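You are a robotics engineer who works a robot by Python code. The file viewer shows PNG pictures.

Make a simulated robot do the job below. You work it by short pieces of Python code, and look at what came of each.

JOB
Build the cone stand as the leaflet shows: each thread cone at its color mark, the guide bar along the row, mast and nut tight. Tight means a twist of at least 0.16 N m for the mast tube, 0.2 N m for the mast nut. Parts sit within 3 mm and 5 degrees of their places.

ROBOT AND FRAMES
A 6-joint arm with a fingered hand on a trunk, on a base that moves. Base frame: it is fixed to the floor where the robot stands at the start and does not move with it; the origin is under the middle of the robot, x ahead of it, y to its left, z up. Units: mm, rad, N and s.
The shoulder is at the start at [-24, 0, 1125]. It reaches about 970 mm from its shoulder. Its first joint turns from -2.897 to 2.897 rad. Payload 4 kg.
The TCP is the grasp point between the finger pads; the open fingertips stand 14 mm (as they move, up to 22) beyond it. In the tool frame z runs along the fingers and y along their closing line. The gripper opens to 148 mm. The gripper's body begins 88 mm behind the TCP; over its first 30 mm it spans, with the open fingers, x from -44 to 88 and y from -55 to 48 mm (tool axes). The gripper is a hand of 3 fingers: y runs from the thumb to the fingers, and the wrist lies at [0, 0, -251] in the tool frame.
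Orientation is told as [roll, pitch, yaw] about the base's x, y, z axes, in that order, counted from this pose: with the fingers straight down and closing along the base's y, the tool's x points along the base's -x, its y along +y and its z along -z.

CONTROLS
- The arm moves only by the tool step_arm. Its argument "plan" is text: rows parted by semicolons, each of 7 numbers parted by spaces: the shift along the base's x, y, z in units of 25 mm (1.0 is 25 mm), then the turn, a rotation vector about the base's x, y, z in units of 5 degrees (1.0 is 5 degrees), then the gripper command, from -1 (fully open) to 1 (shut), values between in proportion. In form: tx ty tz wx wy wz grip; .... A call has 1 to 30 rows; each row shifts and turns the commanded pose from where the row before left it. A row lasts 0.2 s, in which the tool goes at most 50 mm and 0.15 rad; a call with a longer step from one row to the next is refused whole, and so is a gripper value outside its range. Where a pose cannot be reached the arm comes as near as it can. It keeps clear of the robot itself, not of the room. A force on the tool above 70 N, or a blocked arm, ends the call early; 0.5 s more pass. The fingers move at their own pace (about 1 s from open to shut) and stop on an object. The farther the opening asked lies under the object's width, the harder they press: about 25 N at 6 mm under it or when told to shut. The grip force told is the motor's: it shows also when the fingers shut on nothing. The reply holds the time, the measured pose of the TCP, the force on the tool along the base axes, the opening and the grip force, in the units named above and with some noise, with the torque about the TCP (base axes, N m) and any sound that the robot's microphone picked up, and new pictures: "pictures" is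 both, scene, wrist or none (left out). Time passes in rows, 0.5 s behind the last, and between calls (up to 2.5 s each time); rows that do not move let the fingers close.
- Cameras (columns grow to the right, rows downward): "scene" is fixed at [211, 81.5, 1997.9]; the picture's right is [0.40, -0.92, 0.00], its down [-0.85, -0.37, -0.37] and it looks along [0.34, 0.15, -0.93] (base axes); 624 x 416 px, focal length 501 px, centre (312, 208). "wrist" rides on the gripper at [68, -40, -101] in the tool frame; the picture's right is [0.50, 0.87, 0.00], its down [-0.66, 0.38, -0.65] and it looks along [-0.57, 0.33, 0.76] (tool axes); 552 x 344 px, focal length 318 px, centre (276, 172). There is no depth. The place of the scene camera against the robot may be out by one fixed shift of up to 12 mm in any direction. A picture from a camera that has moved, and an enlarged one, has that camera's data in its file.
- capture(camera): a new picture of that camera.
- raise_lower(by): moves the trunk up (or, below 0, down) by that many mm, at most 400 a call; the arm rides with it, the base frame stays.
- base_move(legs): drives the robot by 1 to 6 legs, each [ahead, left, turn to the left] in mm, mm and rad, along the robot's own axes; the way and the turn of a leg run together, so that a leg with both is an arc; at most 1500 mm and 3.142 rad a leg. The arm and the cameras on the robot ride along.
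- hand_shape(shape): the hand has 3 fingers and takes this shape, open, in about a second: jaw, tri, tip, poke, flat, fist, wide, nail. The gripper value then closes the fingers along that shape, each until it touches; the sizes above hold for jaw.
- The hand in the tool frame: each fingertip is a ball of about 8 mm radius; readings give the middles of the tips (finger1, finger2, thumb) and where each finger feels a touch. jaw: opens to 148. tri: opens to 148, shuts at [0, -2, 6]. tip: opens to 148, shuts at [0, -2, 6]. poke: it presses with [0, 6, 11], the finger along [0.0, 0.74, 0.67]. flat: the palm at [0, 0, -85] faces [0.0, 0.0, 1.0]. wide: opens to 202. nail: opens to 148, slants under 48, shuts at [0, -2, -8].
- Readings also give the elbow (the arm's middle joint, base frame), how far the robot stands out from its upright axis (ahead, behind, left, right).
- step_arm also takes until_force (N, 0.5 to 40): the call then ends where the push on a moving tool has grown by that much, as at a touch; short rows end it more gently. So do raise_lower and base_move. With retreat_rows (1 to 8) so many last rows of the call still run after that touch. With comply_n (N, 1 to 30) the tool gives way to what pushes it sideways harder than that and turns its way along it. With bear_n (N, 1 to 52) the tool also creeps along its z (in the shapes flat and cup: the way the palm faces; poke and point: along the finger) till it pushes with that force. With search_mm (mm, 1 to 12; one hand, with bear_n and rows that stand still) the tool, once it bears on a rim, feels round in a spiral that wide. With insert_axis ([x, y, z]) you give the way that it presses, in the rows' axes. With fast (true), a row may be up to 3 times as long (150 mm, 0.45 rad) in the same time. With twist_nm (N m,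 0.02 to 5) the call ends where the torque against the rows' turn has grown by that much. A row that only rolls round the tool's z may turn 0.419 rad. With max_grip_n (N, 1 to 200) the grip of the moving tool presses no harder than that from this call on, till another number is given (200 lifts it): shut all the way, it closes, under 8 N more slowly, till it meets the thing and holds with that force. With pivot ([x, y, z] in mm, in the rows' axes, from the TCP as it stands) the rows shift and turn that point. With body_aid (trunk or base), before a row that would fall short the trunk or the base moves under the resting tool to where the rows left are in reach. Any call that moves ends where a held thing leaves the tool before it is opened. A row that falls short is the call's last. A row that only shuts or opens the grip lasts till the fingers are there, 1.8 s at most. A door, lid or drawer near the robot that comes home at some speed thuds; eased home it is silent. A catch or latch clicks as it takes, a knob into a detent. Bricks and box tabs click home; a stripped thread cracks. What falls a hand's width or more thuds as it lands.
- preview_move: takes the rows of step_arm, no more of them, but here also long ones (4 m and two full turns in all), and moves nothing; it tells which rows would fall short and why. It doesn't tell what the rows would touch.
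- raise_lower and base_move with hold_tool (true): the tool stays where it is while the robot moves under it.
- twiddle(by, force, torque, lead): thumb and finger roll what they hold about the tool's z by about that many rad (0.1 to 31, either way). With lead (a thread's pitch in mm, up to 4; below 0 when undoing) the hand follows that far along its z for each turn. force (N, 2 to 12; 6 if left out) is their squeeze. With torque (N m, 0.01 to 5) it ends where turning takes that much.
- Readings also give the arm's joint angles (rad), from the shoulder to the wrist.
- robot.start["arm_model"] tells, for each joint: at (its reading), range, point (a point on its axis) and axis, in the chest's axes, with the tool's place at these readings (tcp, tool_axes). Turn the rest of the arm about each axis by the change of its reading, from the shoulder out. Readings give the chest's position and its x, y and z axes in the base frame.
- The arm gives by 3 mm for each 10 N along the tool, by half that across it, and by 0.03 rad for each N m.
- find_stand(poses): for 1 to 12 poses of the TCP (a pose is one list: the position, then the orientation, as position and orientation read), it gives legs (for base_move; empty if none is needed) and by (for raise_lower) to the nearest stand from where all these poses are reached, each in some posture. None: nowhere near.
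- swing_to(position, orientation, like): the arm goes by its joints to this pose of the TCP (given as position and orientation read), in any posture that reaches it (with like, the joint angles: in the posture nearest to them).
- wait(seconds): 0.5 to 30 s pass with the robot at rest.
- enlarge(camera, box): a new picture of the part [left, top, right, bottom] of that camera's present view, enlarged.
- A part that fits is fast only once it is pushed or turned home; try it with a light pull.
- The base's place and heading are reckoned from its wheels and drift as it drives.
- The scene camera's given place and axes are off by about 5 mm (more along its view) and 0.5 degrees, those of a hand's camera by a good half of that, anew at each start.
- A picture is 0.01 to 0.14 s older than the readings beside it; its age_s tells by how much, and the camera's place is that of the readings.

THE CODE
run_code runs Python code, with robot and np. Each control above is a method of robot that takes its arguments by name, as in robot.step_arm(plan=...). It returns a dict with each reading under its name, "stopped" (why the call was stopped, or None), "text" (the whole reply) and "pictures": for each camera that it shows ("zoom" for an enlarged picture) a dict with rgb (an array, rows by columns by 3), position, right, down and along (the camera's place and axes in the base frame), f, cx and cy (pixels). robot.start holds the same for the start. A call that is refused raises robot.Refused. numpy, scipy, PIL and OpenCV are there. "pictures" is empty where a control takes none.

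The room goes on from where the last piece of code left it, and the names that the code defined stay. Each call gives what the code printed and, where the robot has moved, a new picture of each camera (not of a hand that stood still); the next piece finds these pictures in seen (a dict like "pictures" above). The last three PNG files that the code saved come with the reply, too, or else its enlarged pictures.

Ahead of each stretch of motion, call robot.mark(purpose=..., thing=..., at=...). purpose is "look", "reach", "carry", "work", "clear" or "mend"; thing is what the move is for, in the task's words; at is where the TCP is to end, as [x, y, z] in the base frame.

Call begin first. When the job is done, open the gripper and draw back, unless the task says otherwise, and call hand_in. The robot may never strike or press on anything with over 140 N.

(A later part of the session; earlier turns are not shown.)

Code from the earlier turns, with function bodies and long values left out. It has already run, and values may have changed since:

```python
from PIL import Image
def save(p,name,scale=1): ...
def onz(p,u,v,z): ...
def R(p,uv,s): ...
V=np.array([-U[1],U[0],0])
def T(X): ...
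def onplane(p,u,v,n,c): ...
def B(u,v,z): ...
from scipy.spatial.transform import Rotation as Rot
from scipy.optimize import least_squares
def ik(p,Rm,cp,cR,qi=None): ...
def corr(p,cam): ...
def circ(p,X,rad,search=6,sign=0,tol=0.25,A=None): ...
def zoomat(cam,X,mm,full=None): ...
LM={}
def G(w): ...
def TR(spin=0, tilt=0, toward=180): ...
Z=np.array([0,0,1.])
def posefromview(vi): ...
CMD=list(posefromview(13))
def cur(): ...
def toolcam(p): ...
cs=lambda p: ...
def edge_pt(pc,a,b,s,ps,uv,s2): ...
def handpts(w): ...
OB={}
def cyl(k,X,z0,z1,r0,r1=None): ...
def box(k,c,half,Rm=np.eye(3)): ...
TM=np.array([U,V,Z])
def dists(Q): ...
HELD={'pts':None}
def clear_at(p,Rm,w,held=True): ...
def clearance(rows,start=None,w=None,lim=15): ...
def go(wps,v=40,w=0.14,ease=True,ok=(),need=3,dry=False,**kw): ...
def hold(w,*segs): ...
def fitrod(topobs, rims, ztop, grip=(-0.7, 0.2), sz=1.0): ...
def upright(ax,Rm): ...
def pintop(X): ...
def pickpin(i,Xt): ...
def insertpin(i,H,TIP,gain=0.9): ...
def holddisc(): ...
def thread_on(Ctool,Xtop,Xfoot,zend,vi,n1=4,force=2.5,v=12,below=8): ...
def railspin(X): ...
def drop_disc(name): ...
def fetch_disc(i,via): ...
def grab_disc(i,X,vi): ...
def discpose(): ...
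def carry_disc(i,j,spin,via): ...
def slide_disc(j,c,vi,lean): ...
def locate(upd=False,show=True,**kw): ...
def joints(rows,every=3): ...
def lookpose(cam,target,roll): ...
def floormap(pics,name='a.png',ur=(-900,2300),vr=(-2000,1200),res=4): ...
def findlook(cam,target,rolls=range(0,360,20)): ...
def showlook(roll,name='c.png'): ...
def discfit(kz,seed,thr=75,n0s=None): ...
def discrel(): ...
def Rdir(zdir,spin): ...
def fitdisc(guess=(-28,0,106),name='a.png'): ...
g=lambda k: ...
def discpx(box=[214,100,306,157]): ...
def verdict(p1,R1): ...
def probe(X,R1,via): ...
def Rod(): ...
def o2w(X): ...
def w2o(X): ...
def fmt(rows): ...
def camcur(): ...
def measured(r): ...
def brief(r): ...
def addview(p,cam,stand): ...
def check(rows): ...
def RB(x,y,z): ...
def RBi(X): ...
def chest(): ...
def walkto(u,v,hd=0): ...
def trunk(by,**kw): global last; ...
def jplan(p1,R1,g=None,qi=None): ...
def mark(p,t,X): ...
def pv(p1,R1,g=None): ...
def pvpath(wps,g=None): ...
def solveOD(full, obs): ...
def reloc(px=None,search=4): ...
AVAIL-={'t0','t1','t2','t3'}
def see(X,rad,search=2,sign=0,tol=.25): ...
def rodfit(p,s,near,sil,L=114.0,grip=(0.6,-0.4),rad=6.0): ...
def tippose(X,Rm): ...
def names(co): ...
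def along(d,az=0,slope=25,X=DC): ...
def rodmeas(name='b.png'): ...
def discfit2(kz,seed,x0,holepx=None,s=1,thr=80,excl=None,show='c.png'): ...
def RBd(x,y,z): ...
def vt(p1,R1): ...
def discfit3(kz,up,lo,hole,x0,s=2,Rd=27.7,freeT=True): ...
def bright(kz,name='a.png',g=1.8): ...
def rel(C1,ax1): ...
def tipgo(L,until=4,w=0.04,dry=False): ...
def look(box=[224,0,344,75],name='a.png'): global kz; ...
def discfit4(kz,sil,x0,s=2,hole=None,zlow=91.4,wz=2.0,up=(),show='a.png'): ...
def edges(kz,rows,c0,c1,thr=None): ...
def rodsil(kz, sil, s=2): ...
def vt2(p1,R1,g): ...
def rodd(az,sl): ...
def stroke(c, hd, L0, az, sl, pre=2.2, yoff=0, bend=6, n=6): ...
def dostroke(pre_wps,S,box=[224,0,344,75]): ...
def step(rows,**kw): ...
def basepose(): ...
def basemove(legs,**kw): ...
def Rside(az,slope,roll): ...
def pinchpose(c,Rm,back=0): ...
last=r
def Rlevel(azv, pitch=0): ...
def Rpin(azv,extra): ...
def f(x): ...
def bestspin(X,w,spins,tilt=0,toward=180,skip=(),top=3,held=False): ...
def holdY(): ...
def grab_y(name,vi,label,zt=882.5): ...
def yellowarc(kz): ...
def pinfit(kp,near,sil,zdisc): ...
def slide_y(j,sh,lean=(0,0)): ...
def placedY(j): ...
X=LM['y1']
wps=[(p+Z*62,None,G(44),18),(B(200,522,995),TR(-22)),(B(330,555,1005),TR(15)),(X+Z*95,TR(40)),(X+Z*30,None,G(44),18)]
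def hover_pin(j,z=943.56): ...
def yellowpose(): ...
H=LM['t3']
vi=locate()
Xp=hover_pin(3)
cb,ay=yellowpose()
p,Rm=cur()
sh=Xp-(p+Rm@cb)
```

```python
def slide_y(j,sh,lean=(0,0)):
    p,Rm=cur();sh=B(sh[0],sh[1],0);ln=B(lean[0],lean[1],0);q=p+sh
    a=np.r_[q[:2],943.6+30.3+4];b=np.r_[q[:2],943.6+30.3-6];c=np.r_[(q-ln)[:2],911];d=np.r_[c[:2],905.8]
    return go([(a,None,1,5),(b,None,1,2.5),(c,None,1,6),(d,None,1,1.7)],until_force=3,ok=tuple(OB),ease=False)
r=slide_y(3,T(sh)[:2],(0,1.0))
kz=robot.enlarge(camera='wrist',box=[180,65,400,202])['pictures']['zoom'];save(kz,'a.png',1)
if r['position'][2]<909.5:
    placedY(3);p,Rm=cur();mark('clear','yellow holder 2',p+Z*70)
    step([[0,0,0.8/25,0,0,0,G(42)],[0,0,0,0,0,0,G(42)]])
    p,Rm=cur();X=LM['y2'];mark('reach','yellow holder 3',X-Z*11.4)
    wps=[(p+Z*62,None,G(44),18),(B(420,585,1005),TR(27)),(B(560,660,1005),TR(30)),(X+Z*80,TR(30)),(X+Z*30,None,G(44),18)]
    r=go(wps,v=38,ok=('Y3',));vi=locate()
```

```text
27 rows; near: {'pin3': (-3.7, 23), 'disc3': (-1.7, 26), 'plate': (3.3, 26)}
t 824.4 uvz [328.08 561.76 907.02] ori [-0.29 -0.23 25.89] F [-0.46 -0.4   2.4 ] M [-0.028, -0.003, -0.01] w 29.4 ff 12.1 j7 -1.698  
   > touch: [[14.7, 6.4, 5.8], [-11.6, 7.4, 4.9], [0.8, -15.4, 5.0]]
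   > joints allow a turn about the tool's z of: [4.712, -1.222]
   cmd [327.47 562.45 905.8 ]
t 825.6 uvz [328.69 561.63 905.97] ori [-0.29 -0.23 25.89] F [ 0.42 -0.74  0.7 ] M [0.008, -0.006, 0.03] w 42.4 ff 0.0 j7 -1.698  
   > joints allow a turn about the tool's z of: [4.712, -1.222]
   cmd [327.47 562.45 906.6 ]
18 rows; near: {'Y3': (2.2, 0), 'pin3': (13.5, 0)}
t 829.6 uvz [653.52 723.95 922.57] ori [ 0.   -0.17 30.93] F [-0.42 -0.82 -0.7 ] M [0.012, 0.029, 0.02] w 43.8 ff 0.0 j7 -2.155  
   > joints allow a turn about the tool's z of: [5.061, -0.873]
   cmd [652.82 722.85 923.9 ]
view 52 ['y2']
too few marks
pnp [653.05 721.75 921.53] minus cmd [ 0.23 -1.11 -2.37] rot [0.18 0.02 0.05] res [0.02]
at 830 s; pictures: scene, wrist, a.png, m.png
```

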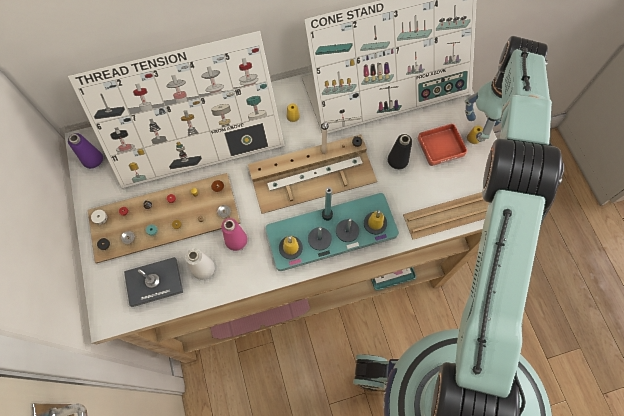

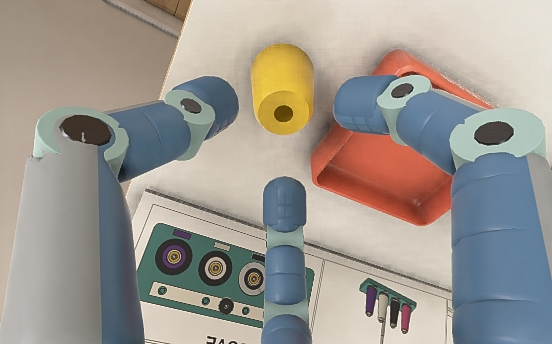

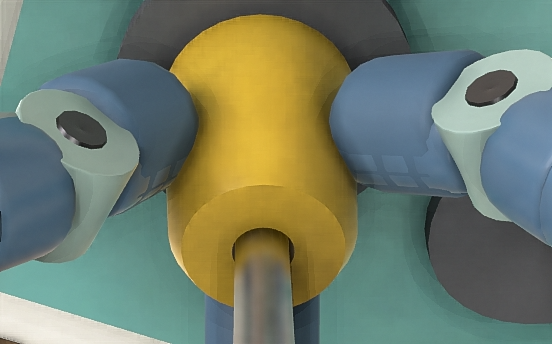

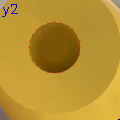

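```python
grab_y('y2',vi,'yellow holder 3')
p,Rm=cur();H=LM['t2'];mark('carry','yellow holder 3',LM['h2']+Z*35.5)
r=go([(p+Z*30,None,1,12),(B(590,680,990),TR(26),1),(B(440,600,1035),TR(14),1),(B(290,562,1035),TR(0),1),(H+Z*85,TR(-2),1,16)],v=36,ok=('table',))
vi=locate();Xp=hover_pin(2);cb,ay=yellowpose();p,Rm=cur();sh=Xp-(p+Rm@cb);print('shift',T(sh),'axis',T(Rm@ay))
```

```text
6 rows; near: {'scrap': (11.3, 5), 'table': (14.5, 5)}
t 831.8 uvz [653.32 724.53 883.32] ori [ 0.   -0.29 30.93] F [ 0.14  0.01 -0.5 ] M [0.009, -0.021, 0.0] w 43.8 ff 0.0 j7 -2.157  
   > joints allow a turn about the tool's z of: [5.061, -0.698]
   cmd [652.82 722.85 882.5 ]
t 833.3 uvz [653.4  724.46 883.27] ori [ 0.   -0.29 30.93] F [-0.26 -0.31  0.3 ] M [-0.022, 0.005, -0.03] w 25.7 ff 12.2 j7 -2.157  
   > mean force: [0.12, -0.14, -0.19]
   > touch: [[12.9, 7.5, 5.8], [-14.2, 8.1, 5.9], [1.3, -13.6, 6.3]]
   > joints allow a turn about the tool's z of: [5.061, -0.698]
   cmd [652.82 722.85 882.5 ]
[[17.4, 9.5, 4.8], [-17.9, 9.6, 6.1], [-0.2, -20.3, 6.3]]
18 rows; near: {'table': (1.8, 0), 'scrap': (14.9, 0)}
t 837.3 uvz [ 259.66  561.27 1030.67] ori [-0.11 -0.17 -0.98] F [-0.6  -0.41  0.4 ] M [-0.009, 0.021, 0.0] w 26.0 ff 12.3 j7 -0.995  
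   > touch: [[13.2, 7.8, 6.5], [-12.9, 8.0, 5.8], [1.3, -13.6, 6.0]]
   > joints allow a turn about the tool's z of: [4.014, -1.92]
   cmd [ 259.56  561.31 1028.5 ]
view 53 ['b2', 'b4']
pnp [ 258.33  555.19 1036.32] minus cmd [-1.23 -6.12  7.82] rot [-0.02 -0.92  0.96] res [0.13, 0.09]
pin tip [259.34 560.41 943.56] 2.63 0.053
top [ -0.3    0.79 -11.24] r 4.55 bottom [-0.79  1.28 30.76] 23 0.03
shift [  0.45  -2.24 -54.18] axis [-0.    0.02 -1.  ]
at 837 s; pictures: scene, wrist, m.png, p.png, a.png
```

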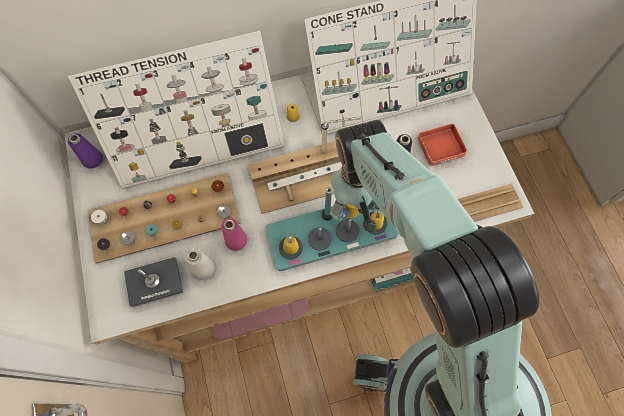

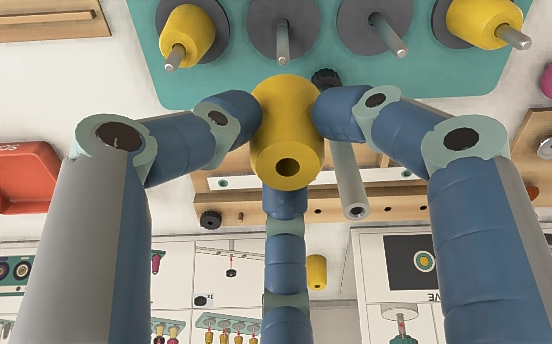

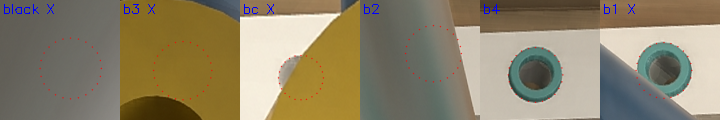

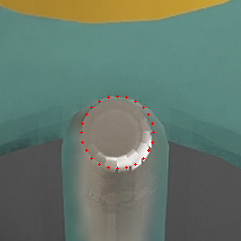

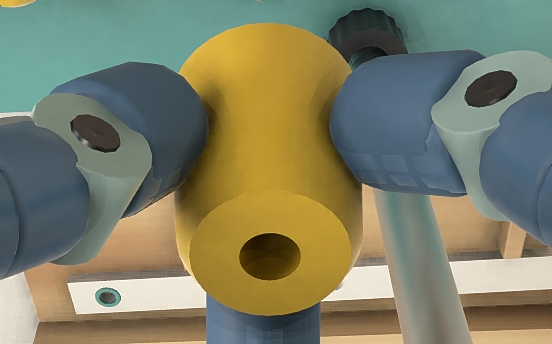

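```python
ky=robot.enlarge(camera='wrist',box=[250,215,430,327])['pictures']['zoom'];save(ky,'b.png',2)
ksy=robot.enlarge(camera='scene',box=[240,20,400,150])['pictures']['zoom'];save(ksy,'c.png',2)
r=slide_y(2,(0.4,-1.8),(0.3,1.3))
kz=robot.enlarge(camera='wrist',box=[180,65,400,202])['pictures']['zoom'];save(kz,'a.png',1)
```

```text
27 rows; near: {'pin2': (-5.1, 16), 'disc2': (-1.7, 26), 'plate': (3.3, 26), 'mast': (9.5, 20)}
t 843.8 uvz [260.64 559.96 907.51] ori [-0.11 -0.17 -0.98] F [0.28 0.03 1.9 ] M [0.033, 0.024, -0.01] w 26.1 ff 12.0 j7 -1.054  
   > touch: [[13.2, 7.3, 6.0], [-13.5, 7.6, 6.1], [1.4, -13.9, 5.7]]
   > joints allow a turn about the tool's z of: [4.014, -1.92]
   cmd [259.66 558.21 905.8 ]
at 844 s; pictures: scene, wrist, b.png, c.png, a.png
```

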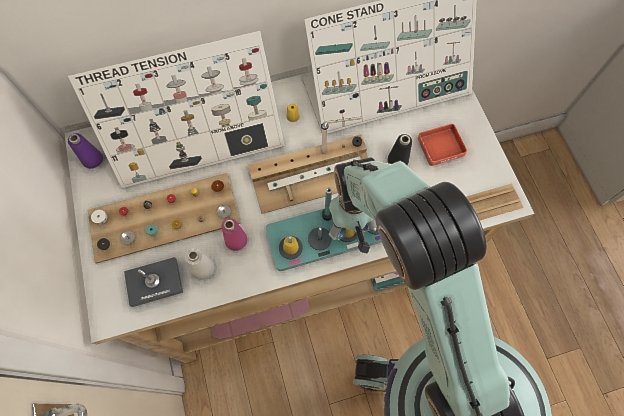

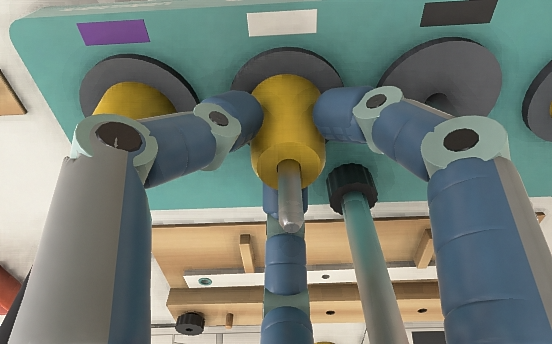

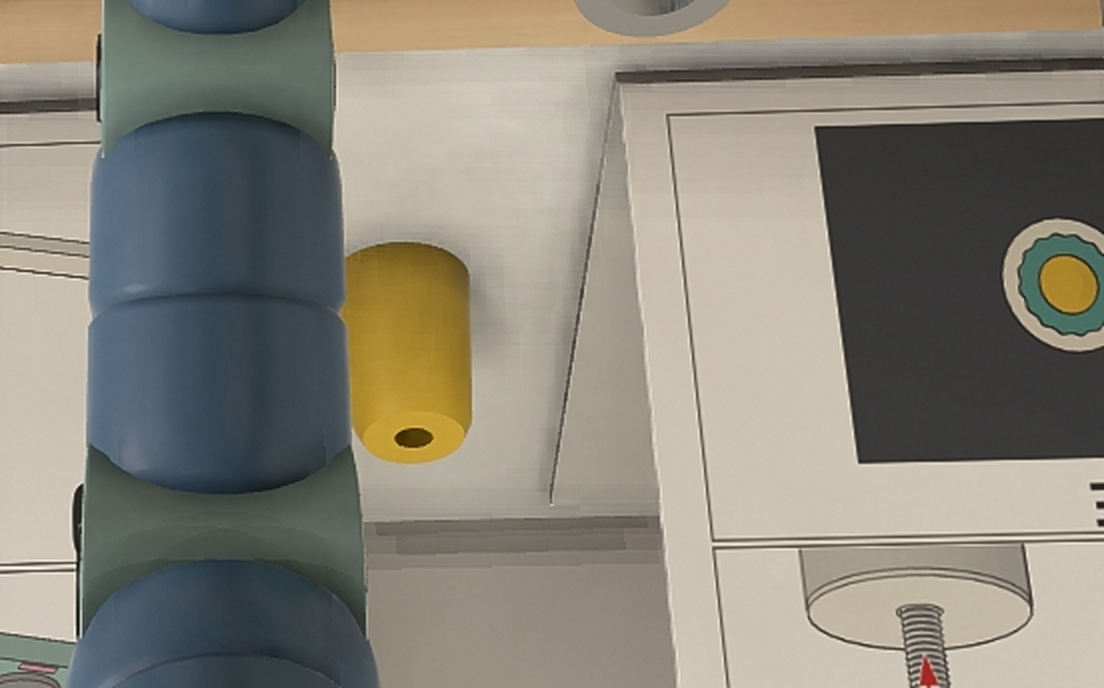

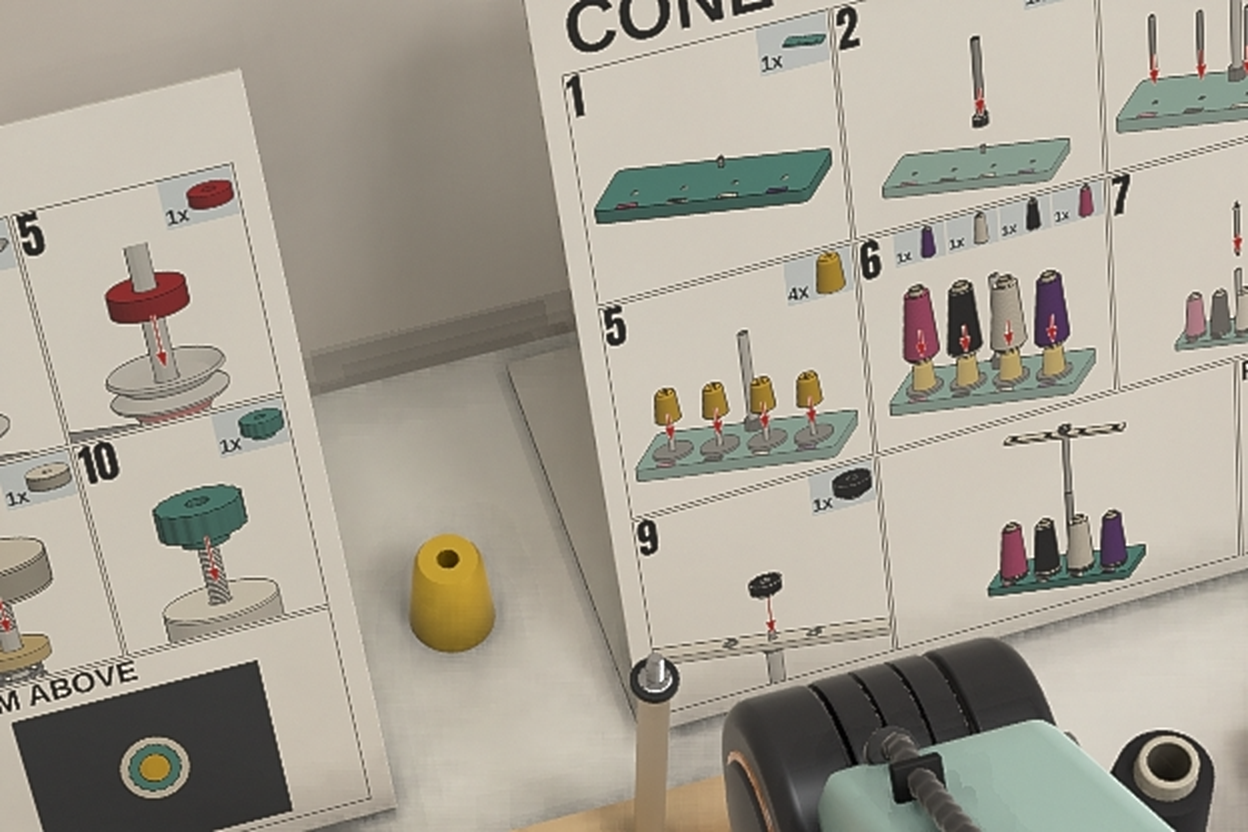

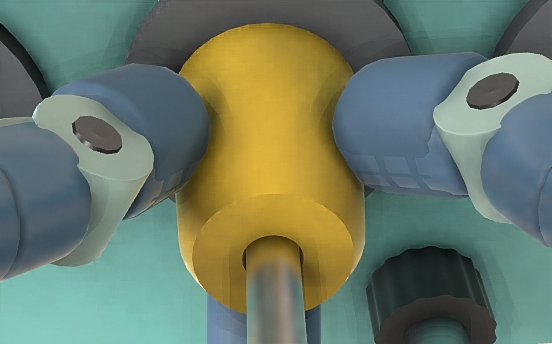

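```python
pcs=corr(ksy,'scene')
for nm,uv in dict(Lfront=(398,806),Rfront=(645,733),Rrear=(508,367)).items(): print(nm,T(onz(pcs,uv[0]/2,uv[1]/2,852.5)))
print('y3 top',T(onz(pcs,448/2,559/2,893.9)),T(LM['y3']))
def onplaneL(pc,uv,key):
    o=OB[key];n=B(*o[3][:,1]);c=B(*o[1]);return T(onplane(pc,uv[0]/2,uv[1]/2,n,n@c))
for uv in [(398,806),(360,630),(315,410),(241,70)]: print('L',onplaneL(pcs,uv,'leafL'))
for uv in [(645,733),(615,560),(575,310),(526,10)]: print('R',onplaneL(pcs,uv,'leafR'))
tcy=corr(ky,'wrist')
for uv in [(617,75),(552,503)]: print('Lw',T(onz(tcy,uv[0]/2,uv[1]/2,852.5)))
print('y3w',T(onz(tcy,413/2,438/2,893.9)))
for uv in [(620,90),(645,330),(677,680)]: print('Lw',onplaneL(tcy,uv,'leafL'))
k1=robot.enlarge(camera='wrist',box=[60,80,280,217])['pictures']['zoom'];save(k1,'a.png',2)
k2=robot.enlarge(camera='wrist',box=[300,70,520,207])['pictures']['zoom'];save(k2,'b.png',2)
print(last['fingertips'],last['grip_width'],OB['rack'],OB['um'],OB['umc'])
```

```text
Lfront [173.81 833.3  852.5 ]
Rfront [279.19 838.71 852.5 ]
Rrear [ 272.4 1027.5  852.5]
y3 top [217.76 914.27 893.9 ] [217.68 914.27 893.94]
L [173.54 831.57 855.63]
L [172.6  871.06 926.82]
L [ 172.43  916.07 1007.96]
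L [ 170.69  977.95 1119.51]
R [277.8  834.33 860.36]
R [275.61 872.88 929.91]
R [ 273.96  923.41 1021.04]
R [ 271.86  977.4  1118.44]
Lw [158.14 829.91 852.5 ]
Lw [ 151.76 1022.43  852.5 ]
y3w [202.38 911.66 893.9 ]
Lw [157.78 831.48 855.47]
Lw [156.9  856.34 900.28]
Lw [156.63 889.2  959.52]
[[17.6, 11.0, 6.3], [-18.2, 11.6, 5.3], [0.3, -18.9, 4.8]] 26.1 ('b', array([225., 778., 863.]), array([148.,  20.,  11.]), array([[1., 0., 0.],
       [0., 1., 0.],
       [0., 0., 1.]])) ('c', array([263.71, 779.73]), 874, 1009, 6, 6) ('c', array([263.71, 779.73]), 992, 997, 9.2, 9.2)
at 844 s; pictures: a.png, b.png
```

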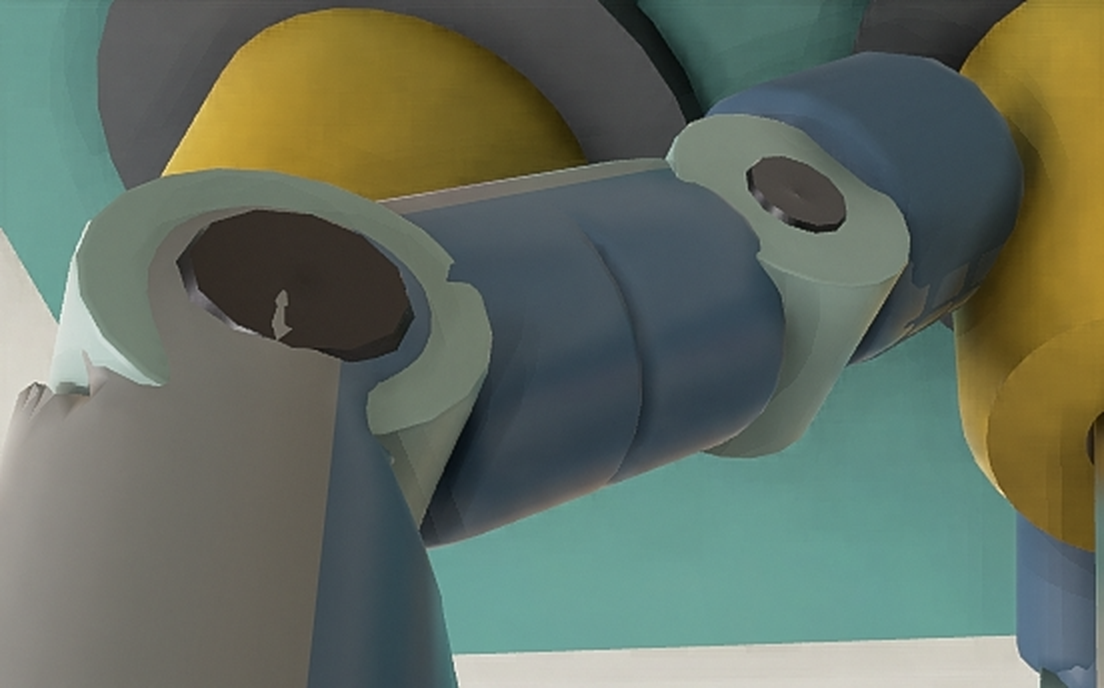

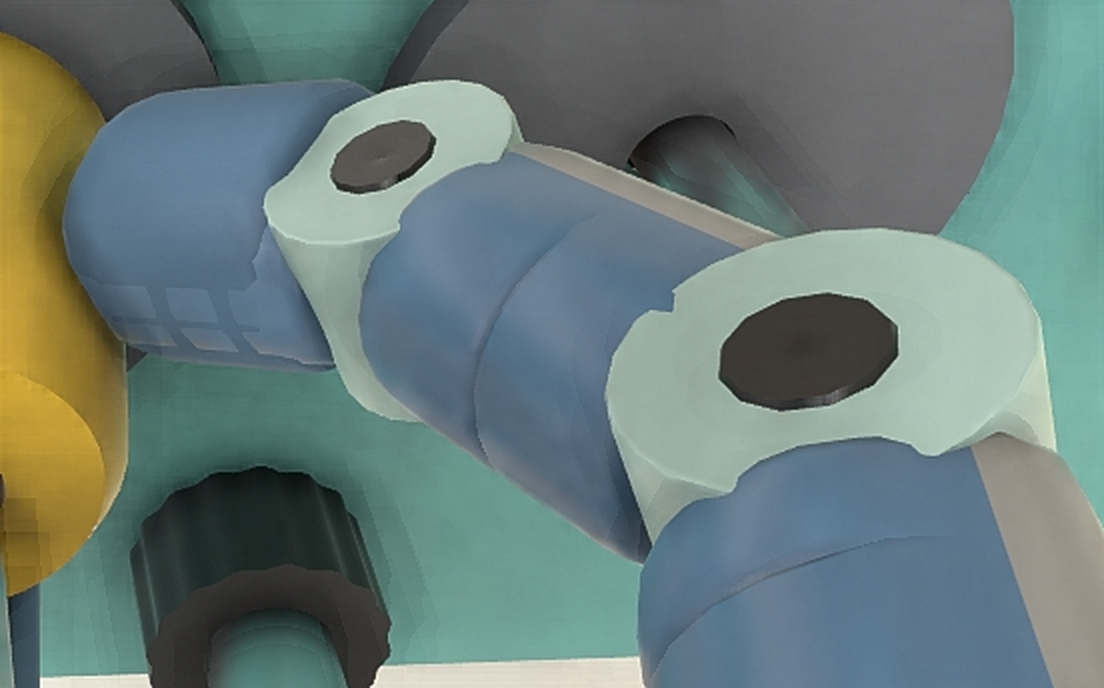

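```python
for hw in (9,10,11):
    t1_=toolcam(k1);t2_=toolcam(k2);n2=np.array([.5,-.866,0]);e2=np.array([.866,.5,0]);o_=[]
    for uv in [(295,283),(797,193)]: X=onplane(t1_,uv[0]/2,uv[1]/2,np.array([1.,0,0]),hw);o_.append((round(-X[1],1),round(X[2],1)))
    for uv in [(808,351),(383,157)]: X=onplane(t2_,uv[0]/2,uv[1]/2,n2,hw);o_.append((round(X@e2,1),round(X[2],1)))
    rim=[np.linalg.norm(onplane(t2_,uv[0]/2,uv[1]/2,n2,hw-.5)-onplane(t2_,404,177,n2,hw-.5)) for uv in [(608,385),(1040,320),(850,229)]]
    rim2=[np.linalg.norm(onplane(t2_,uv[0]/2,uv[1]/2,n2,hw-.5)-onplane(t2_,191.5,80,n2,hw-.5)) for uv in [(265,205),(515,110),(340,244)]]
    print(hw,o_,np.round(rim,1),np.round(rim2,1))
# width of the thumb's distal joint: far rim
Xn=onplane(t1_,835/2,284/2,np.array([1.,0,0]),9.5);o,d=R(t1_,(765,458),2);tt=np.linalg.lstsq(np.c_[d,-np.array([1.,0,0])],Xn-o,rcond=None)[0];print(Xn,o+d*tt[0])
Image.fromarray(np.asarray(k1['rgb'])[::4,::4]).save('a.png')
```

```text
9 [(np.float64(51.4), np.float64(-40.3)), (np.float64(30.1), np.float64(-15.1)), (np.float64(50.1), np.float64(-41.3)), (np.float64(37.4), np.float64(-11.2))] [8.6 8.7 8.5] [7.7 8.1 7.8]
10 [(np.float64(51.2), np.float64(-41.4)), (np.float64(30.3), np.float64(-16.7)), (np.float64(49.9), np.float64(-42.3)), (np.float64(37.3), np.float64(-12.8))] [8.5 8.6 8.3] [7.6 7.9 7.6]
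11 [(np.float64(51.0), np.float64(-42.5)), (np.float64(30.5), np.float64(-18.3)), (np.float64(49.6), np.float64(-43.3)), (np.float64(37.3), np.float64(-14.3))] [8.3 8.4 8.2] [7.5 7.8 7.5]
[  9.5  -26.68 -23.22] [ -4.97 -25.14 -23.52]
at 844 s; pictures: a.png
```

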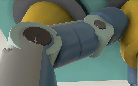

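```python
def handpts2(w):
    P_=[];rt=w/2+8;rk=43+0.28*w
    for i,a in enumerate(np.radians([30,150,270])):
        e=np.array([np.cos(a),np.sin(a),0]);dj=(rt+10,-16) if i==2 else (rt+16.5-0.06*(w-26),-12.5)
        ch=[(rt,5.5,8.5),dj+(9.3,),(rk,-41.5,9.5),(33,-90,11)]
        for (r0,z0,s0),(r1,z1_,s1) in zip(ch[:-1],ch[1:]):
            for t in np.linspace(0,1,8): P_.append(np.r_[e*(r0+t*(r1-r0))+Z*(z0+t*(z1_-z0)),s0+t*(s1-s0)])
    for z in np.arange(-95,-260,-10):
        for a in np.radians(np.arange(0,360,15)): P_.append([38*np.cos(a),38*np.sin(a),z,10 if z>-140 else 7])
    for t in np.linspace(0,1,6): P_.append([(40+42*t)*.866,-(40+42*t)*.5,-125+18*t,9+9*t*t])
    for z in(-230,-251,-275): P_.append([0,0,z,62])
    return np.array(P_)
nL=np.array([0,.875,-.485])
def wedge(Q,side,ue,v0):
    a=side*(ue-Q[:,0]);b=-((Q[:,1]-v0)*nL[1]+(Q[:,2]-856)*nL[2]);c=Q[:,2]-1121;M_=np.c_[a,b,c]
    return np.linalg.norm(np.maximum(M_,0),axis=1)+np.minimum(M_.max(1),0)-Q[:,3]
def gapclear(p,Rm,w,H_=None):
    H_=handpts2(w) if H_ is None else H_;Q=np.c_[(p+H_[:,:3]@Rm.T)@TM.T,H_[:,3]];d=dists(Q)
    return dict(L=wedge(Q,-1,172.6,831.5).min(),R=wedge(Q,1,275.3,832).min(),um=min(d['um'].min(),d['umc'].min()),table=d['table'].min(),rack=d['rack'].min())
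Y3=T(LM['y3']);rY=lambda z:np.where(z>890,14-(z-890)*0.5,18-(z-852)*4/38)
def evalg(x,w):
    Rm=TR(x[0],x[1],x[2]);c=B(Y3[0]+x[4],Y3[1]+x[5],x[3]);p=c-Rm[:,2]*5.5
    tips=np.array([T(c+Rm@np.array([np.cos(a),np.sin(a),0])*(w/2+8)) for a in np.radians([30,150,270])])
    gap=np.hypot(tips[:,0]-Y3[0],tips[:,1]-Y3[1])-rY(tips[:,2])-8
    return gapclear(p,Rm,w,HP[w]),gap,tips[:,2],p,Rm
from scipy.optimize import minimize
HP={w:handpts2(w) for w in (36,38,40,42)};res=[]
def cost(x,w):
    c,gap,tz,p,Rm=evalg(x,w);return -min(c['L'],c['R'],c['um']-6,c['table']-1,c['rack']-4,gap.min()*1.5,(889-tz.max())+3)
for w in (38,40):
  for s0 in (-90,-30,30,90):
    for t0_ in (25,40):
        s_=minimize(cost,[s0,t0_,180,877,0,0],args=(w,),method='Nelder-Mead',options=dict(maxfev=700,initial_simplex=np.array([s0,t0_,180,877,0,0])+np.vstack([np.zeros(6),np.diag([12,6,18,3,2,2])])))
        res.append((s_.fun,w,s_.x))
for f_,w,x_ in sorted(res,key=lambda a:a[0])[:10]:
    c,gap,tz,p_,R_=evalg(x_,w);print(round(-f_,1),w,x_.round(1),{k:round(float(v),1) for k,v in c.items()},gap.round(1),tz.round(0))
```

```text
2.3 38 [ 95.6  25.5 205.3 882.1  12.6 -16.3] {'L': 4.2, 'R': 2.3, 'um': 8.3, 'table': 10.2, 'rack': 41.5} [21.   1.8  3.3] [871. 886. 890.]
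2.0 38 [-92.1  32.  166.2 879.3  -1.1  -2.3] {'L': 2.0, 'R': 2.0, 'um': 32.3, 'table': 5.2, 'rack': 45.5} [1.6 3.2 1.3] [890. 882. 866.]
1.8 38 [-91.5  31.  169.6 879.4  -2.7  -0.7] {'L': 1.8, 'R': 1.8, 'um': 31.3, 'table': 5.9, 'rack': 47.2} [3.8 1.4 1.4] [890. 882. 866.]
1.4 40 [-91.7  32.  168.7 878.3  -2.3  -0.3] {'L': 1.4, 'R': 1.4, 'um': 30.8, 'table': 3.9, 'rack': 46.3} [4.7 2.6 1.2] [890. 881. 864.]
0.9 38 [ 90.4  22.4 214.1 885.4   8.8 -22. ] {'L': 2.3, 'R': 0.9, 'um': 14.9, 'table': 14.6, 'rack': 40.6} [24.9  7.6  0.6] [875. 891. 890.]
0.6 40 [ 90.3  29.  206.9 884.    7.9  -9.6] {'L': 1.0, 'R': 0.6, 'um': 6.6, 'table': 9.9, 'rack': 42.4} [12.8  0.4  4.8] [870. 890. 891.]
-0.0 40 [-87.8  29.4 168.4 882.1  -1.1   1.2] {'L': -0.0, 'R': -0.0, 'um': 35.5, 'table': 8.4, 'rack': 48.9} [6.8 4.3 0. ] [892. 885. 869.]
-0.1 38 [ 34.4  25.3 178.6 882.7  -4.8   4.2] {'L': -0.1, 'R': -0.1, 'um': 5.9, 'table': 11.7, 'rack': 54.8} [ 0.3 10.6  0.3] [872. 892. 884.]
-0.2 38 [ 34.1  22.6 178.1 883.6  -4.6   0.7] {'L': -0.2, 'R': -0.2, 'um': 5.9, 'table': 13.6, 'rack': 54.8} [ 3.5  8.1 -0.1] [874. 892. 885.]
-0.3 40 [ 32.9  22.5 179.9 883.3  -5.6   0.9] {'L': -0.3, 'R': -0.3, 'um': 5.7, 'table': 13.3, 'rack': 55.0} [ 5.1  9.9 -0.2] [874. 892. 884.]
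at 844 s; pictures: none, as the robot has not moved
```

```python
def handpts2(w):
    P_=[];rt=w/2+8;rk=min(43+0.28*w,78)
    for i,a in enumerate(np.radians([30,150,270])):
        e=np.array([np.cos(a),np.sin(a),0]);dj=(rt+(rk-rt)*0.35,-16) if i==2 else (rt+(rk-rt)*0.55+2*(w>60),-12.5)
        ch=[(rt,5.5,8.5),dj+(9.3,),(rk,-41.5-0.04*max(w-26,0),9.5),(33,-90,11)]
        for (r0,z0,s0),(r1,z1_,s1) in zip(ch[:-1],ch[1:]):
            for t in np.linspace(0,1,8): P_.append(np.r_[e*(r0+t*(r1-r0))+Z*(z0+t*(z1_-z0)),s0+t*(s1-s0)])
    for z in np.arange(-95,-260,-10):
        for a in np.radians(np.arange(0,360,15)): P_.append([38*np.cos(a),38*np.sin(a),z,10 if z>-140 else 7])
    for t in np.linspace(0,1,6): P_.append([(40+42*t)*.866,-(40+42*t)*.5,-125+18*t,9+9*t*t])
    for z in(-230,-251,-275): P_.append([0,0,z,62])
    return np.array(P_)
e2f=np.array([-.866,.5,0])
def hookpose(w,spin,tilt,toward,zf=879,gap=4.0):
    Rm=TR(spin,tilt,toward);dirn=T(Rm@e2f);dirn[2]=0;dirn/=np.linalg.norm(dirn)
    tip=B(*(np.r_[Y3[:2],zf]+dirn*(rY(zf)+8+gap)));return tip-Rm@(e2f*(w/2+8)+Z*5.5),Rm
cp,cR=chest();out=[]
for w in (50,60,70,80,90,110,130,146):
    H_=handpts2(w);best=None
    for tilt in (4,6,8,10,12,14,16,19):
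      for spin in (0,4,8,12,16):
        for toward in (150,165,180,195,210,225):
            p_,R_=hookpose(w,spin,tilt,toward);c=gapclear(p_,R_,w,H_);sc=min(c['L'],c['R'],c['um']-4,c['table']+1,c['rack'])
            if best is None or sc>best[0]: best=(sc,tilt,spin,toward,c,p_,R_)
    print(w,round(best[0],1),best[1:4],{k:round(float(v),1) for k,v in best[4].items()},T(best[5]),round(ik(best[5],best[6],cp,cR,last['joint angles'])[1],1))
```

```text
50 -6.1 (12, 16, 165) {'L': -5.7, 'R': -6.1, 'um': 16.4, 'table': 6.6, 'rack': 61.6} [218.89 908.07 878.5 ] 3.0
60 -7.6 (8, 12, 150) {'L': -7.4, 'R': -7.6, 'um': 21.5, 'table': 9.5, 'rack': 61.3} [219.56 903.21 880.52] 12.8
70 -8.8 (14, 12, 150) {'L': -8.8, 'R': -8.7, 'um': 18.1, 'table': 0.9, 'rack': 48.9} [220.38 898.35 876.61] 0.0
80 -9.5 (16, 12, 150) {'L': -9.1, 'R': -9.5, 'um': 16.1, 'table': -3.9, 'rack': 40.3} [221.42 893.65 874.46] 0.0
90 -10.5 (6, 8, 150) {'L': -9.9, 'R': -10.5, 'um': 16.0, 'table': 9.0, 'rack': 42.7} [221.03 888.37 880.1 ] 7.6
110 -11.5 (4, 4, 165) {'L': -11.5, 'R': -11.2, 'um': 15.4, 'table': 11.0, 'rack': 33.3} [220.09 878.28 880.33] 4.2
130 -1.6 (4, 0, 225) {'L': 1.1, 'R': -1.6, 'um': 14.6, 'table': 10.0, 'rack': 24.9} [217.89 868.25 880.89] 0.0
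146 8.4 (4, 0, 225) {'L': 11.5, 'R': 8.4, 'um': 15.2, 'table': 9.0, 'rack': 13.3} [217.88 860.25 880.49] 0.0
at 844 s; pictures: none, as the robot has not moved
```

```python
placedY(2);p,Rm=cur();mark('clear','yellow holder 3',p+Z*70)
step([[0,0,0.8/25,0,0,0,G(40)],[0,0,0,0,0,0,G(40)]])
def gapcheck(rows):
    p,Rm=cur();best={}
    for i,row in enumerate(rows):
        for t in (.5,.5):
            p=p+np.array(row[:3])*25*t;Rm=Rot.from_rotvec(np.radians(np.array(row[3:6])*5*t)).as_matrix()@Rm
            for k,v in gapclear(p,Rm,74*(1-row[6])).items():
                if v<best.get(k,(1e9,))[0]: best[k]=(round(float(v),1),i)
    print(best)
p,Rm=cur();ph,Rh_=hookpose(146,0,4.5,215);print(T(ph))
wps=[(p+Z*64,None,G(42),18),(B(262,566,1040),TR(-1),G(46),28),(B(240,700,1062),TR(0,5,200),G(90)),(B(219,835,1035),TR(0,9,200),G(146)),(ph+Z*42,Rh_,G(146),20)]
rows=go(wps,v=36,dry=True);print(check(rows));gapcheck(rows)
```

```text
t 844.9 uvz [260.64 560.19 907.33] ori [-0.11 -0.17 -0.98] F [-0.38  1.1  -1.  ] M [0.021, 0.009, -0.01] w 39.9 ff 0.0 j7 -1.054  
   > joints allow a turn about the tool's z of: [4.014, -1.92]
   cmd [259.66 558.21 906.6 ]
[217.85 860.24 879.28]
21 rows; near: {'Y2': (1.4, 0), 'mast': (9.6, 0), 'pin2': (12.9, 0)}
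every row is in reach
{'L': (30.8, 20), 'R': (28.0, 20), 'um': (16.9, 13), 'table': (43.8, 0), 'rack': (33.9, 20)}
at 845 s; pictures: scene, wrist
```

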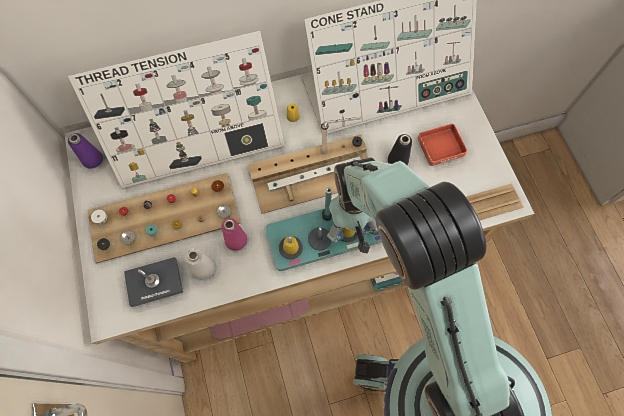

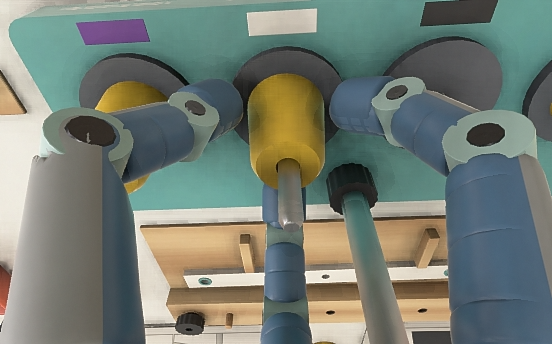

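```python
mark('reach','yellow holder 4',ph)
r=go(wps,v=36,ok=('Y2',));print(r['fingertips'],r['joint angles'])
vi=locate();kz=robot.enlarge(camera='wrist',box=[160,130,420,292])['pictures']['zoom'];save(kz,'a.png',2)
```

```text
21 rows; near: {'Y2': (1.4, 0), 'mast': (9.6, 0), 'pin2': (12.9, 0)}
t 849.6 uvz [217.57 861.01 921.6 ] ori [ 3.84 -1.89  0.96] F [-0.22  0.05 -0.4 ] M [0.036, -0.004, -0.03] w 146.7 ff 0.1 j7 -0.956  
   > joints allow a turn about the tool's z of: [3.84, -1.92]
   cmd [217.85 860.24 921.28]
[[69.8, 41.7, 5.9], [-70.1, 41.3, 5.7], [-0.2, -80.5, 5.3]] [1.094, 1.196, 0.0, 0.543, 0.154, 1.278, -0.956]
view 54 ['y3']
too few marks
pnp [218.4  861.   921.83] minus cmd [0.55 0.75 0.55] rot [-0.06 -0.15  0.11] res [0.01]
at 850 s; pictures: scene, wrist, m.png, a.png
```

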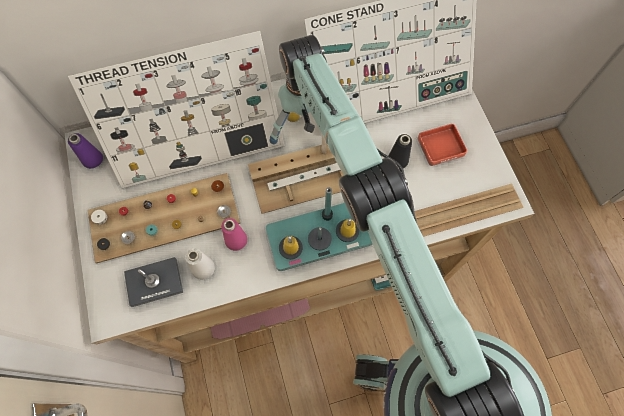

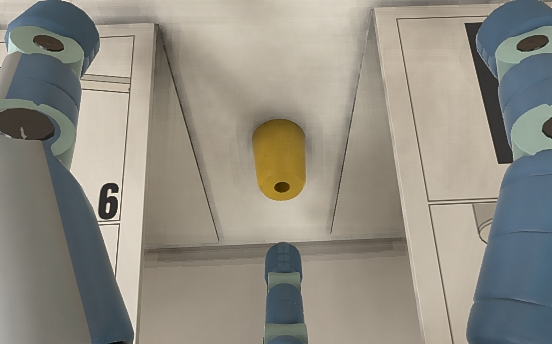

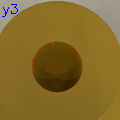

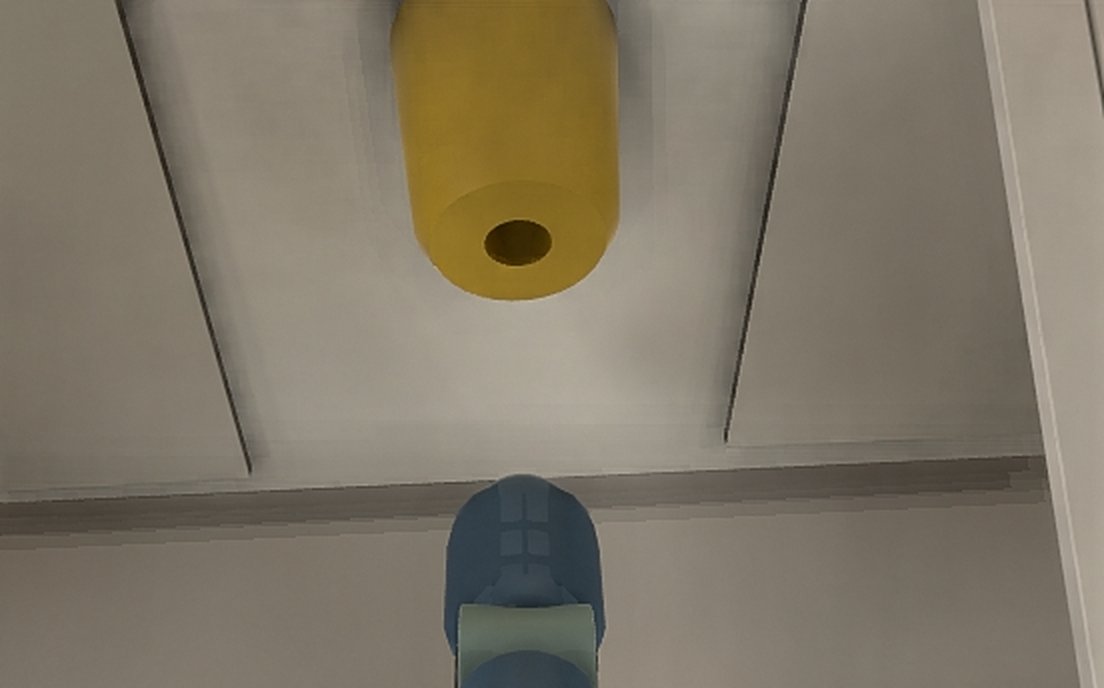

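```python
pt,Rt=posefromview(vi);CMD[0]=pt.copy();CMD[1]=Rt.copy();p,Rm=cur()
o,d=R(toolcam(kz),(523,505),2);ft=o+d*np.linalg.norm(np.array([-70.1,41.3,5.7])-o);print('far tip tool',ft,'world',T(p+Rm@ft))
tipw=T(p+Rm@ft);tg=p+B(Y3[0]-tipw[0],Y3[1]+rY(879)+8+4-tipw[1],879-tipw[2]);print(T(tg))
OB.pop('y3');AVAIL.discard('y3')
r=go([(tg+Z*22,None,G(146),7),(tg,None,G(146),5)],until_force=3,ok=('leafL','leafR','table','rack'))
if not r['stopped']:
    mark('work','yellow holder 4 (draw it out of the gap)',tg-V*16)
    r=go([(tg-V*16,None,G(146),3)],until_force=3,ok=('leafL','leafR','table','rack','um','umc'),need=1)
def seeY(guess):
    Xc,rad,e,dbg=see(B(guess[0],guess[1],893.9),4.55,7,1,tol=.15);print('holder',T(Xc),round(rad,2),round(e,3));return T(Xc)
Yn=seeY(Y3[:2]+[0,-12]);kz=robot.enlarge(camera='wrist',box=[160,130,420,292])['pictures']['zoom'];save(kz,'a.png',1)
```

```text
far tip tool [-68.68  39.58   8.73] world [218.03 940.65 918.14]
[218.04 861.77 882.69]
8 rows; near: {'leafR': (4.2, 7), 'leafL': (7.2, 7), 'table': (9.2, 7), 'rack': (12.6, 7), 'umc': (14.4, 5)}
t 851.7 uvz [218.21 862.63 882.18] ori [ 3.84 -1.89  0.91] F [0.27 0.95 0.5 ] M [-0.019, -0.023, -0.02] w 146.7 ff 0.1 j7 -0.96  
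   > joints allow a turn about the tool's z of: [3.84, -1.92]
   cmd [218.04 861.77 882.69]
7 rows; near: {'rack': (-2.9, 6), 'leafR': (4.8, 0), 'leafL': (7.8, 0), 'table': (9.2, 6), 'um': (11.5, 6), 'umc': (14.5, 6)}
t 853.8 uvz [218.24 848.22 883.09] ori [ 3.95 -2.01  1.14] F [ 0.19  1.01 -0.4 ] M [0.056, 0.005, 0.09] w 145.5 ff 0.1 j7 -0.976 STOP stopped in row 7: the force on the tool changed by as much as was asked; the commanded pose now lies on the row's line, as far along as the tool got
   > touch: [-, -, [5.6, -87.1, 5.7]]
   > joints allow a turn about the tool's z of: [3.84, -1.92]
   cmd [218.04 848.22 882.69]
holder [216.31 903.93 893.9 ] 4.5 0.01
at 854 s; pictures: scene, wrist, a.png
```

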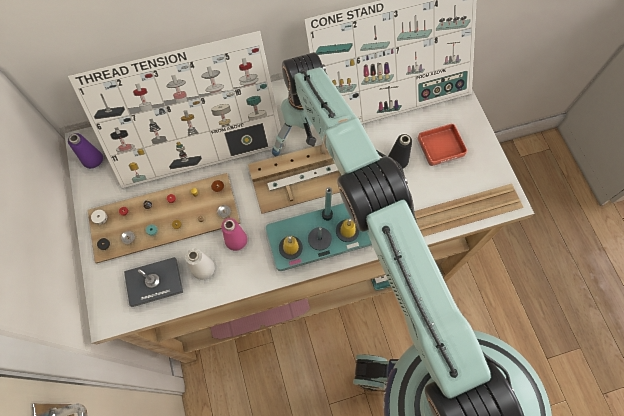

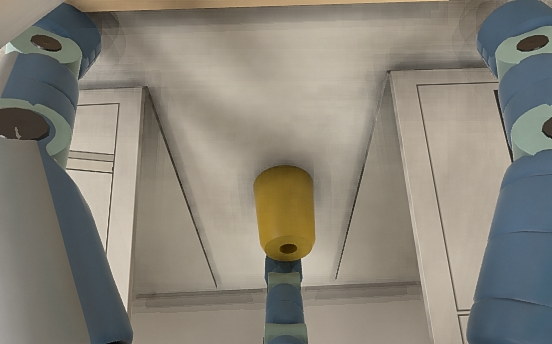

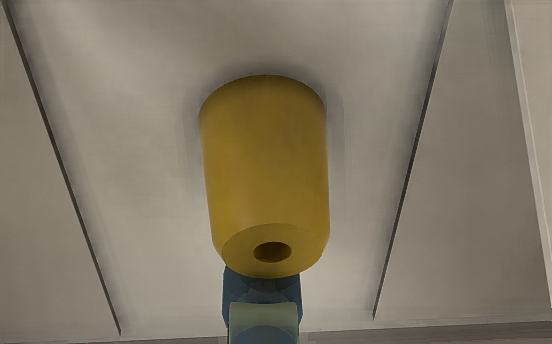

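```python
import inspect
w_=robot.capture(camera='wrist')['pictures']['wrist'];save(w_,'a.png',2)
kz=zoomat('scene',B(218,880,890),110);save(kz,'b.png',1)
Y3=seeY((216.3,903.9))
print(T(cur()[0]),last['fingertips'] if isinstance(last,dict) else last)
for k in ['finger1','finger2','thumb']:
    try: print(k,T(o2w(np.array(last['fingertips'][k]))) if 'o2w' in globals() else None)
    except Exception as e: print(e)
print(e2f)
print(gapclear(*cur(),146))
print(sorted(OB))
```

```text
holder [216.3  903.93 893.9 ] 4.49 0.01
[218.04 848.22 882.69] [[69.8, 41.7, 5.9], [-70.1, 41.3, 5.7], [0.8, -79.7, 5.9]]
list indices must be integers or slices, not str
list indices must be integers or slices, not str
list indices must be integers or slices, not str
[-0.87  0.5   0.  ]
{'L': np.float64(22.61705913543649), 'R': np.float64(19.766658074755643), 'um': np.float64(16.62208203301945), 'table': np.float64(11.172708849456967), 'rack': np.float64(1.6754536200574037)}
['Y0', 'Y2', 'Y3', 'black', 'black_t', 'disc0', 'disc1', 'disc2', 'disc3', 'knob', 'leafL', 'leafR', 'mast', 'nut', 'pin0', 'pin1', 'pin2', 'pin3', 'pink', 'pink_t', 'plate', 'purple', 'purple_t', 'rack', 'scrap', 'table', 'tension', 'um', 'umc', 'wallB', 'wallL', 'white', 'white_t']
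at 854 s; pictures: a.png, b.png
```

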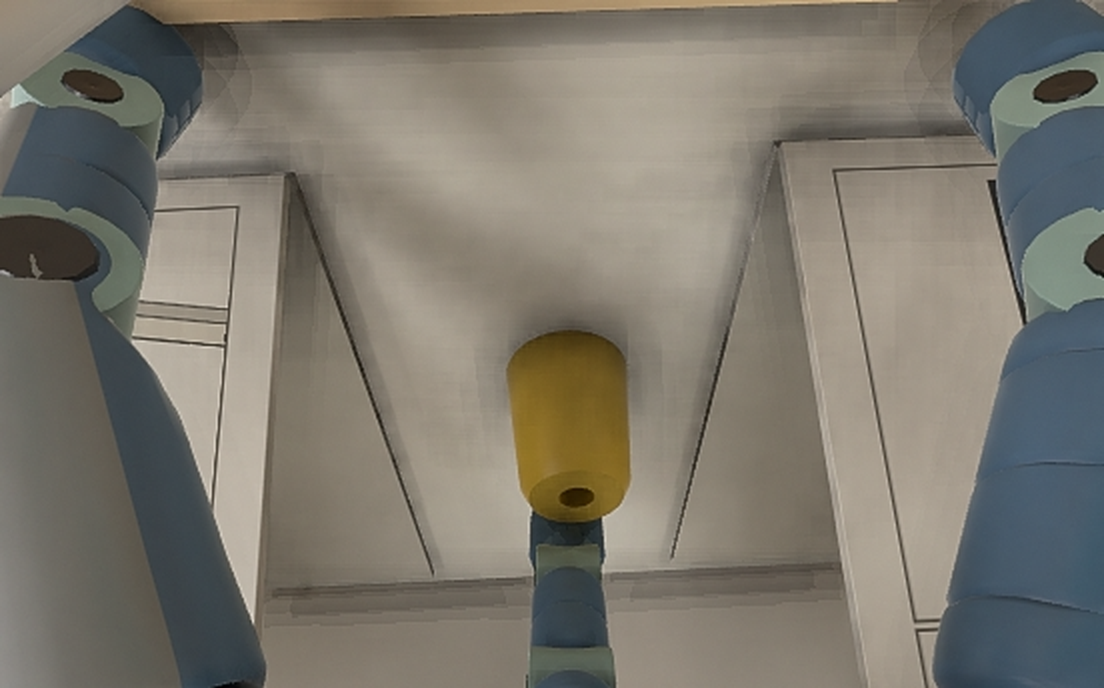

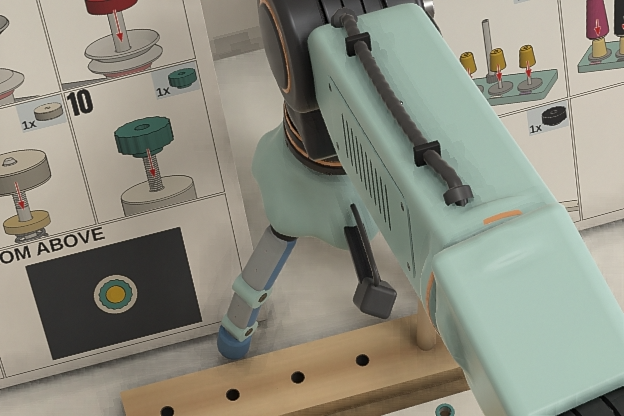

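```python
p,Rm=cur();pm,Rmm=measured(last);print(T(pm))
for f in last['fingertips']: print(T(p+Rm@np.array(f)))
for w in (146,120,100,85,70,44):
    print(w,T(p+Rm@(e2f*(w/2+8)+Z*5.5)))
for v in (870,875,880,885,890):
    for tilt,tw in((4.5,215),(0,180),(8,180)):
        Rq=TR(0,tilt,tw)
        print(v,tilt,[ (w,{k:round(float(x),1) for k,x in gapclear(B(216.3,v,882.5),Rq,w).items()}) for w in (44,)])
```

```text
[218.24 848.22 883.09]
[146.86 808.84 877.31]
[217.03 929.77 882.18]
[286.37 808.36 871.34]
146 [217.75 929.4  882.33]
120 [217.76 916.43 881.51]
100 [217.77 906.45 880.88]
85 [217.77 898.97 880.4 ]
70 [217.78 891.48 879.93]
44 [217.79 878.51 879.1 ]
870 4.5 [(44, {'L': -1.1, 'R': 12.7, 'um': 16.5, 'table': 14.4, 'rack': 44.3})]
870 0 [(44, {'L': -2.1, 'R': 13.8, 'um': 21.0, 'table': 16.5, 'rack': 45.0})]
870 8 [(44, {'L': -2.2, 'R': 14.6, 'um': 23.4, 'table': 14.5, 'rack': 42.4})]
875 4.5 [(44, {'L': -3.0, 'R': 10.1, 'um': 17.0, 'table': 14.4, 'rack': 48.9})]
875 0 [(44, {'L': -4.2, 'R': 11.2, 'um': 22.1, 'table': 16.5, 'rack': 49.6})]
875 8 [(44, {'L': -4.1, 'R': 12.2, 'um': 23.0, 'table': 14.5, 'rack': 47.1})]
880 4.5 [(44, {'L': -4.8, 'R': 7.4, 'um': 18.0, 'table': 14.4, 'rack': 53.6})]
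880 0 [(44, {'L': -6.3, 'R': 8.6, 'um': 23.7, 'table': 16.5, 'rack': 54.3})]
880 8 [(44, {'L': -5.9, 'R': 9.9, 'um': 23.2, 'table': 14.5, 'rack': 51.8})]
885 4.5 [(44, {'L': -6.6, 'R': 4.8, 'um': 19.5, 'table': 14.4, 'rack': 58.4})]
885 0 [(44, {'L': -8.0, 'R': 6.1, 'um': 25.7, 'table': 16.5, 'rack': 59.0})]
885 8 [(44, {'L': -7.8, 'R': 7.5, 'um': 23.8, 'table': 14.5, 'rack': 56.5})]
890 4.5 [(44, {'L': -8.1, 'R': 2.2, 'um': 21.5, 'table': 14.4, 'rack': 63.1})]
890 0 [(44, {'L': -9.4, 'R': 3.5, 'um': 28.1, 'table': 16.5, 'rack': 63.8})]
890 8 [(44, {'L': -9.4, 'R': 5.1, 'um': 25.0, 'table': 14.5, 'rack': 61.3})]
at 854 s; pictures: none, as the robot has not moved
```

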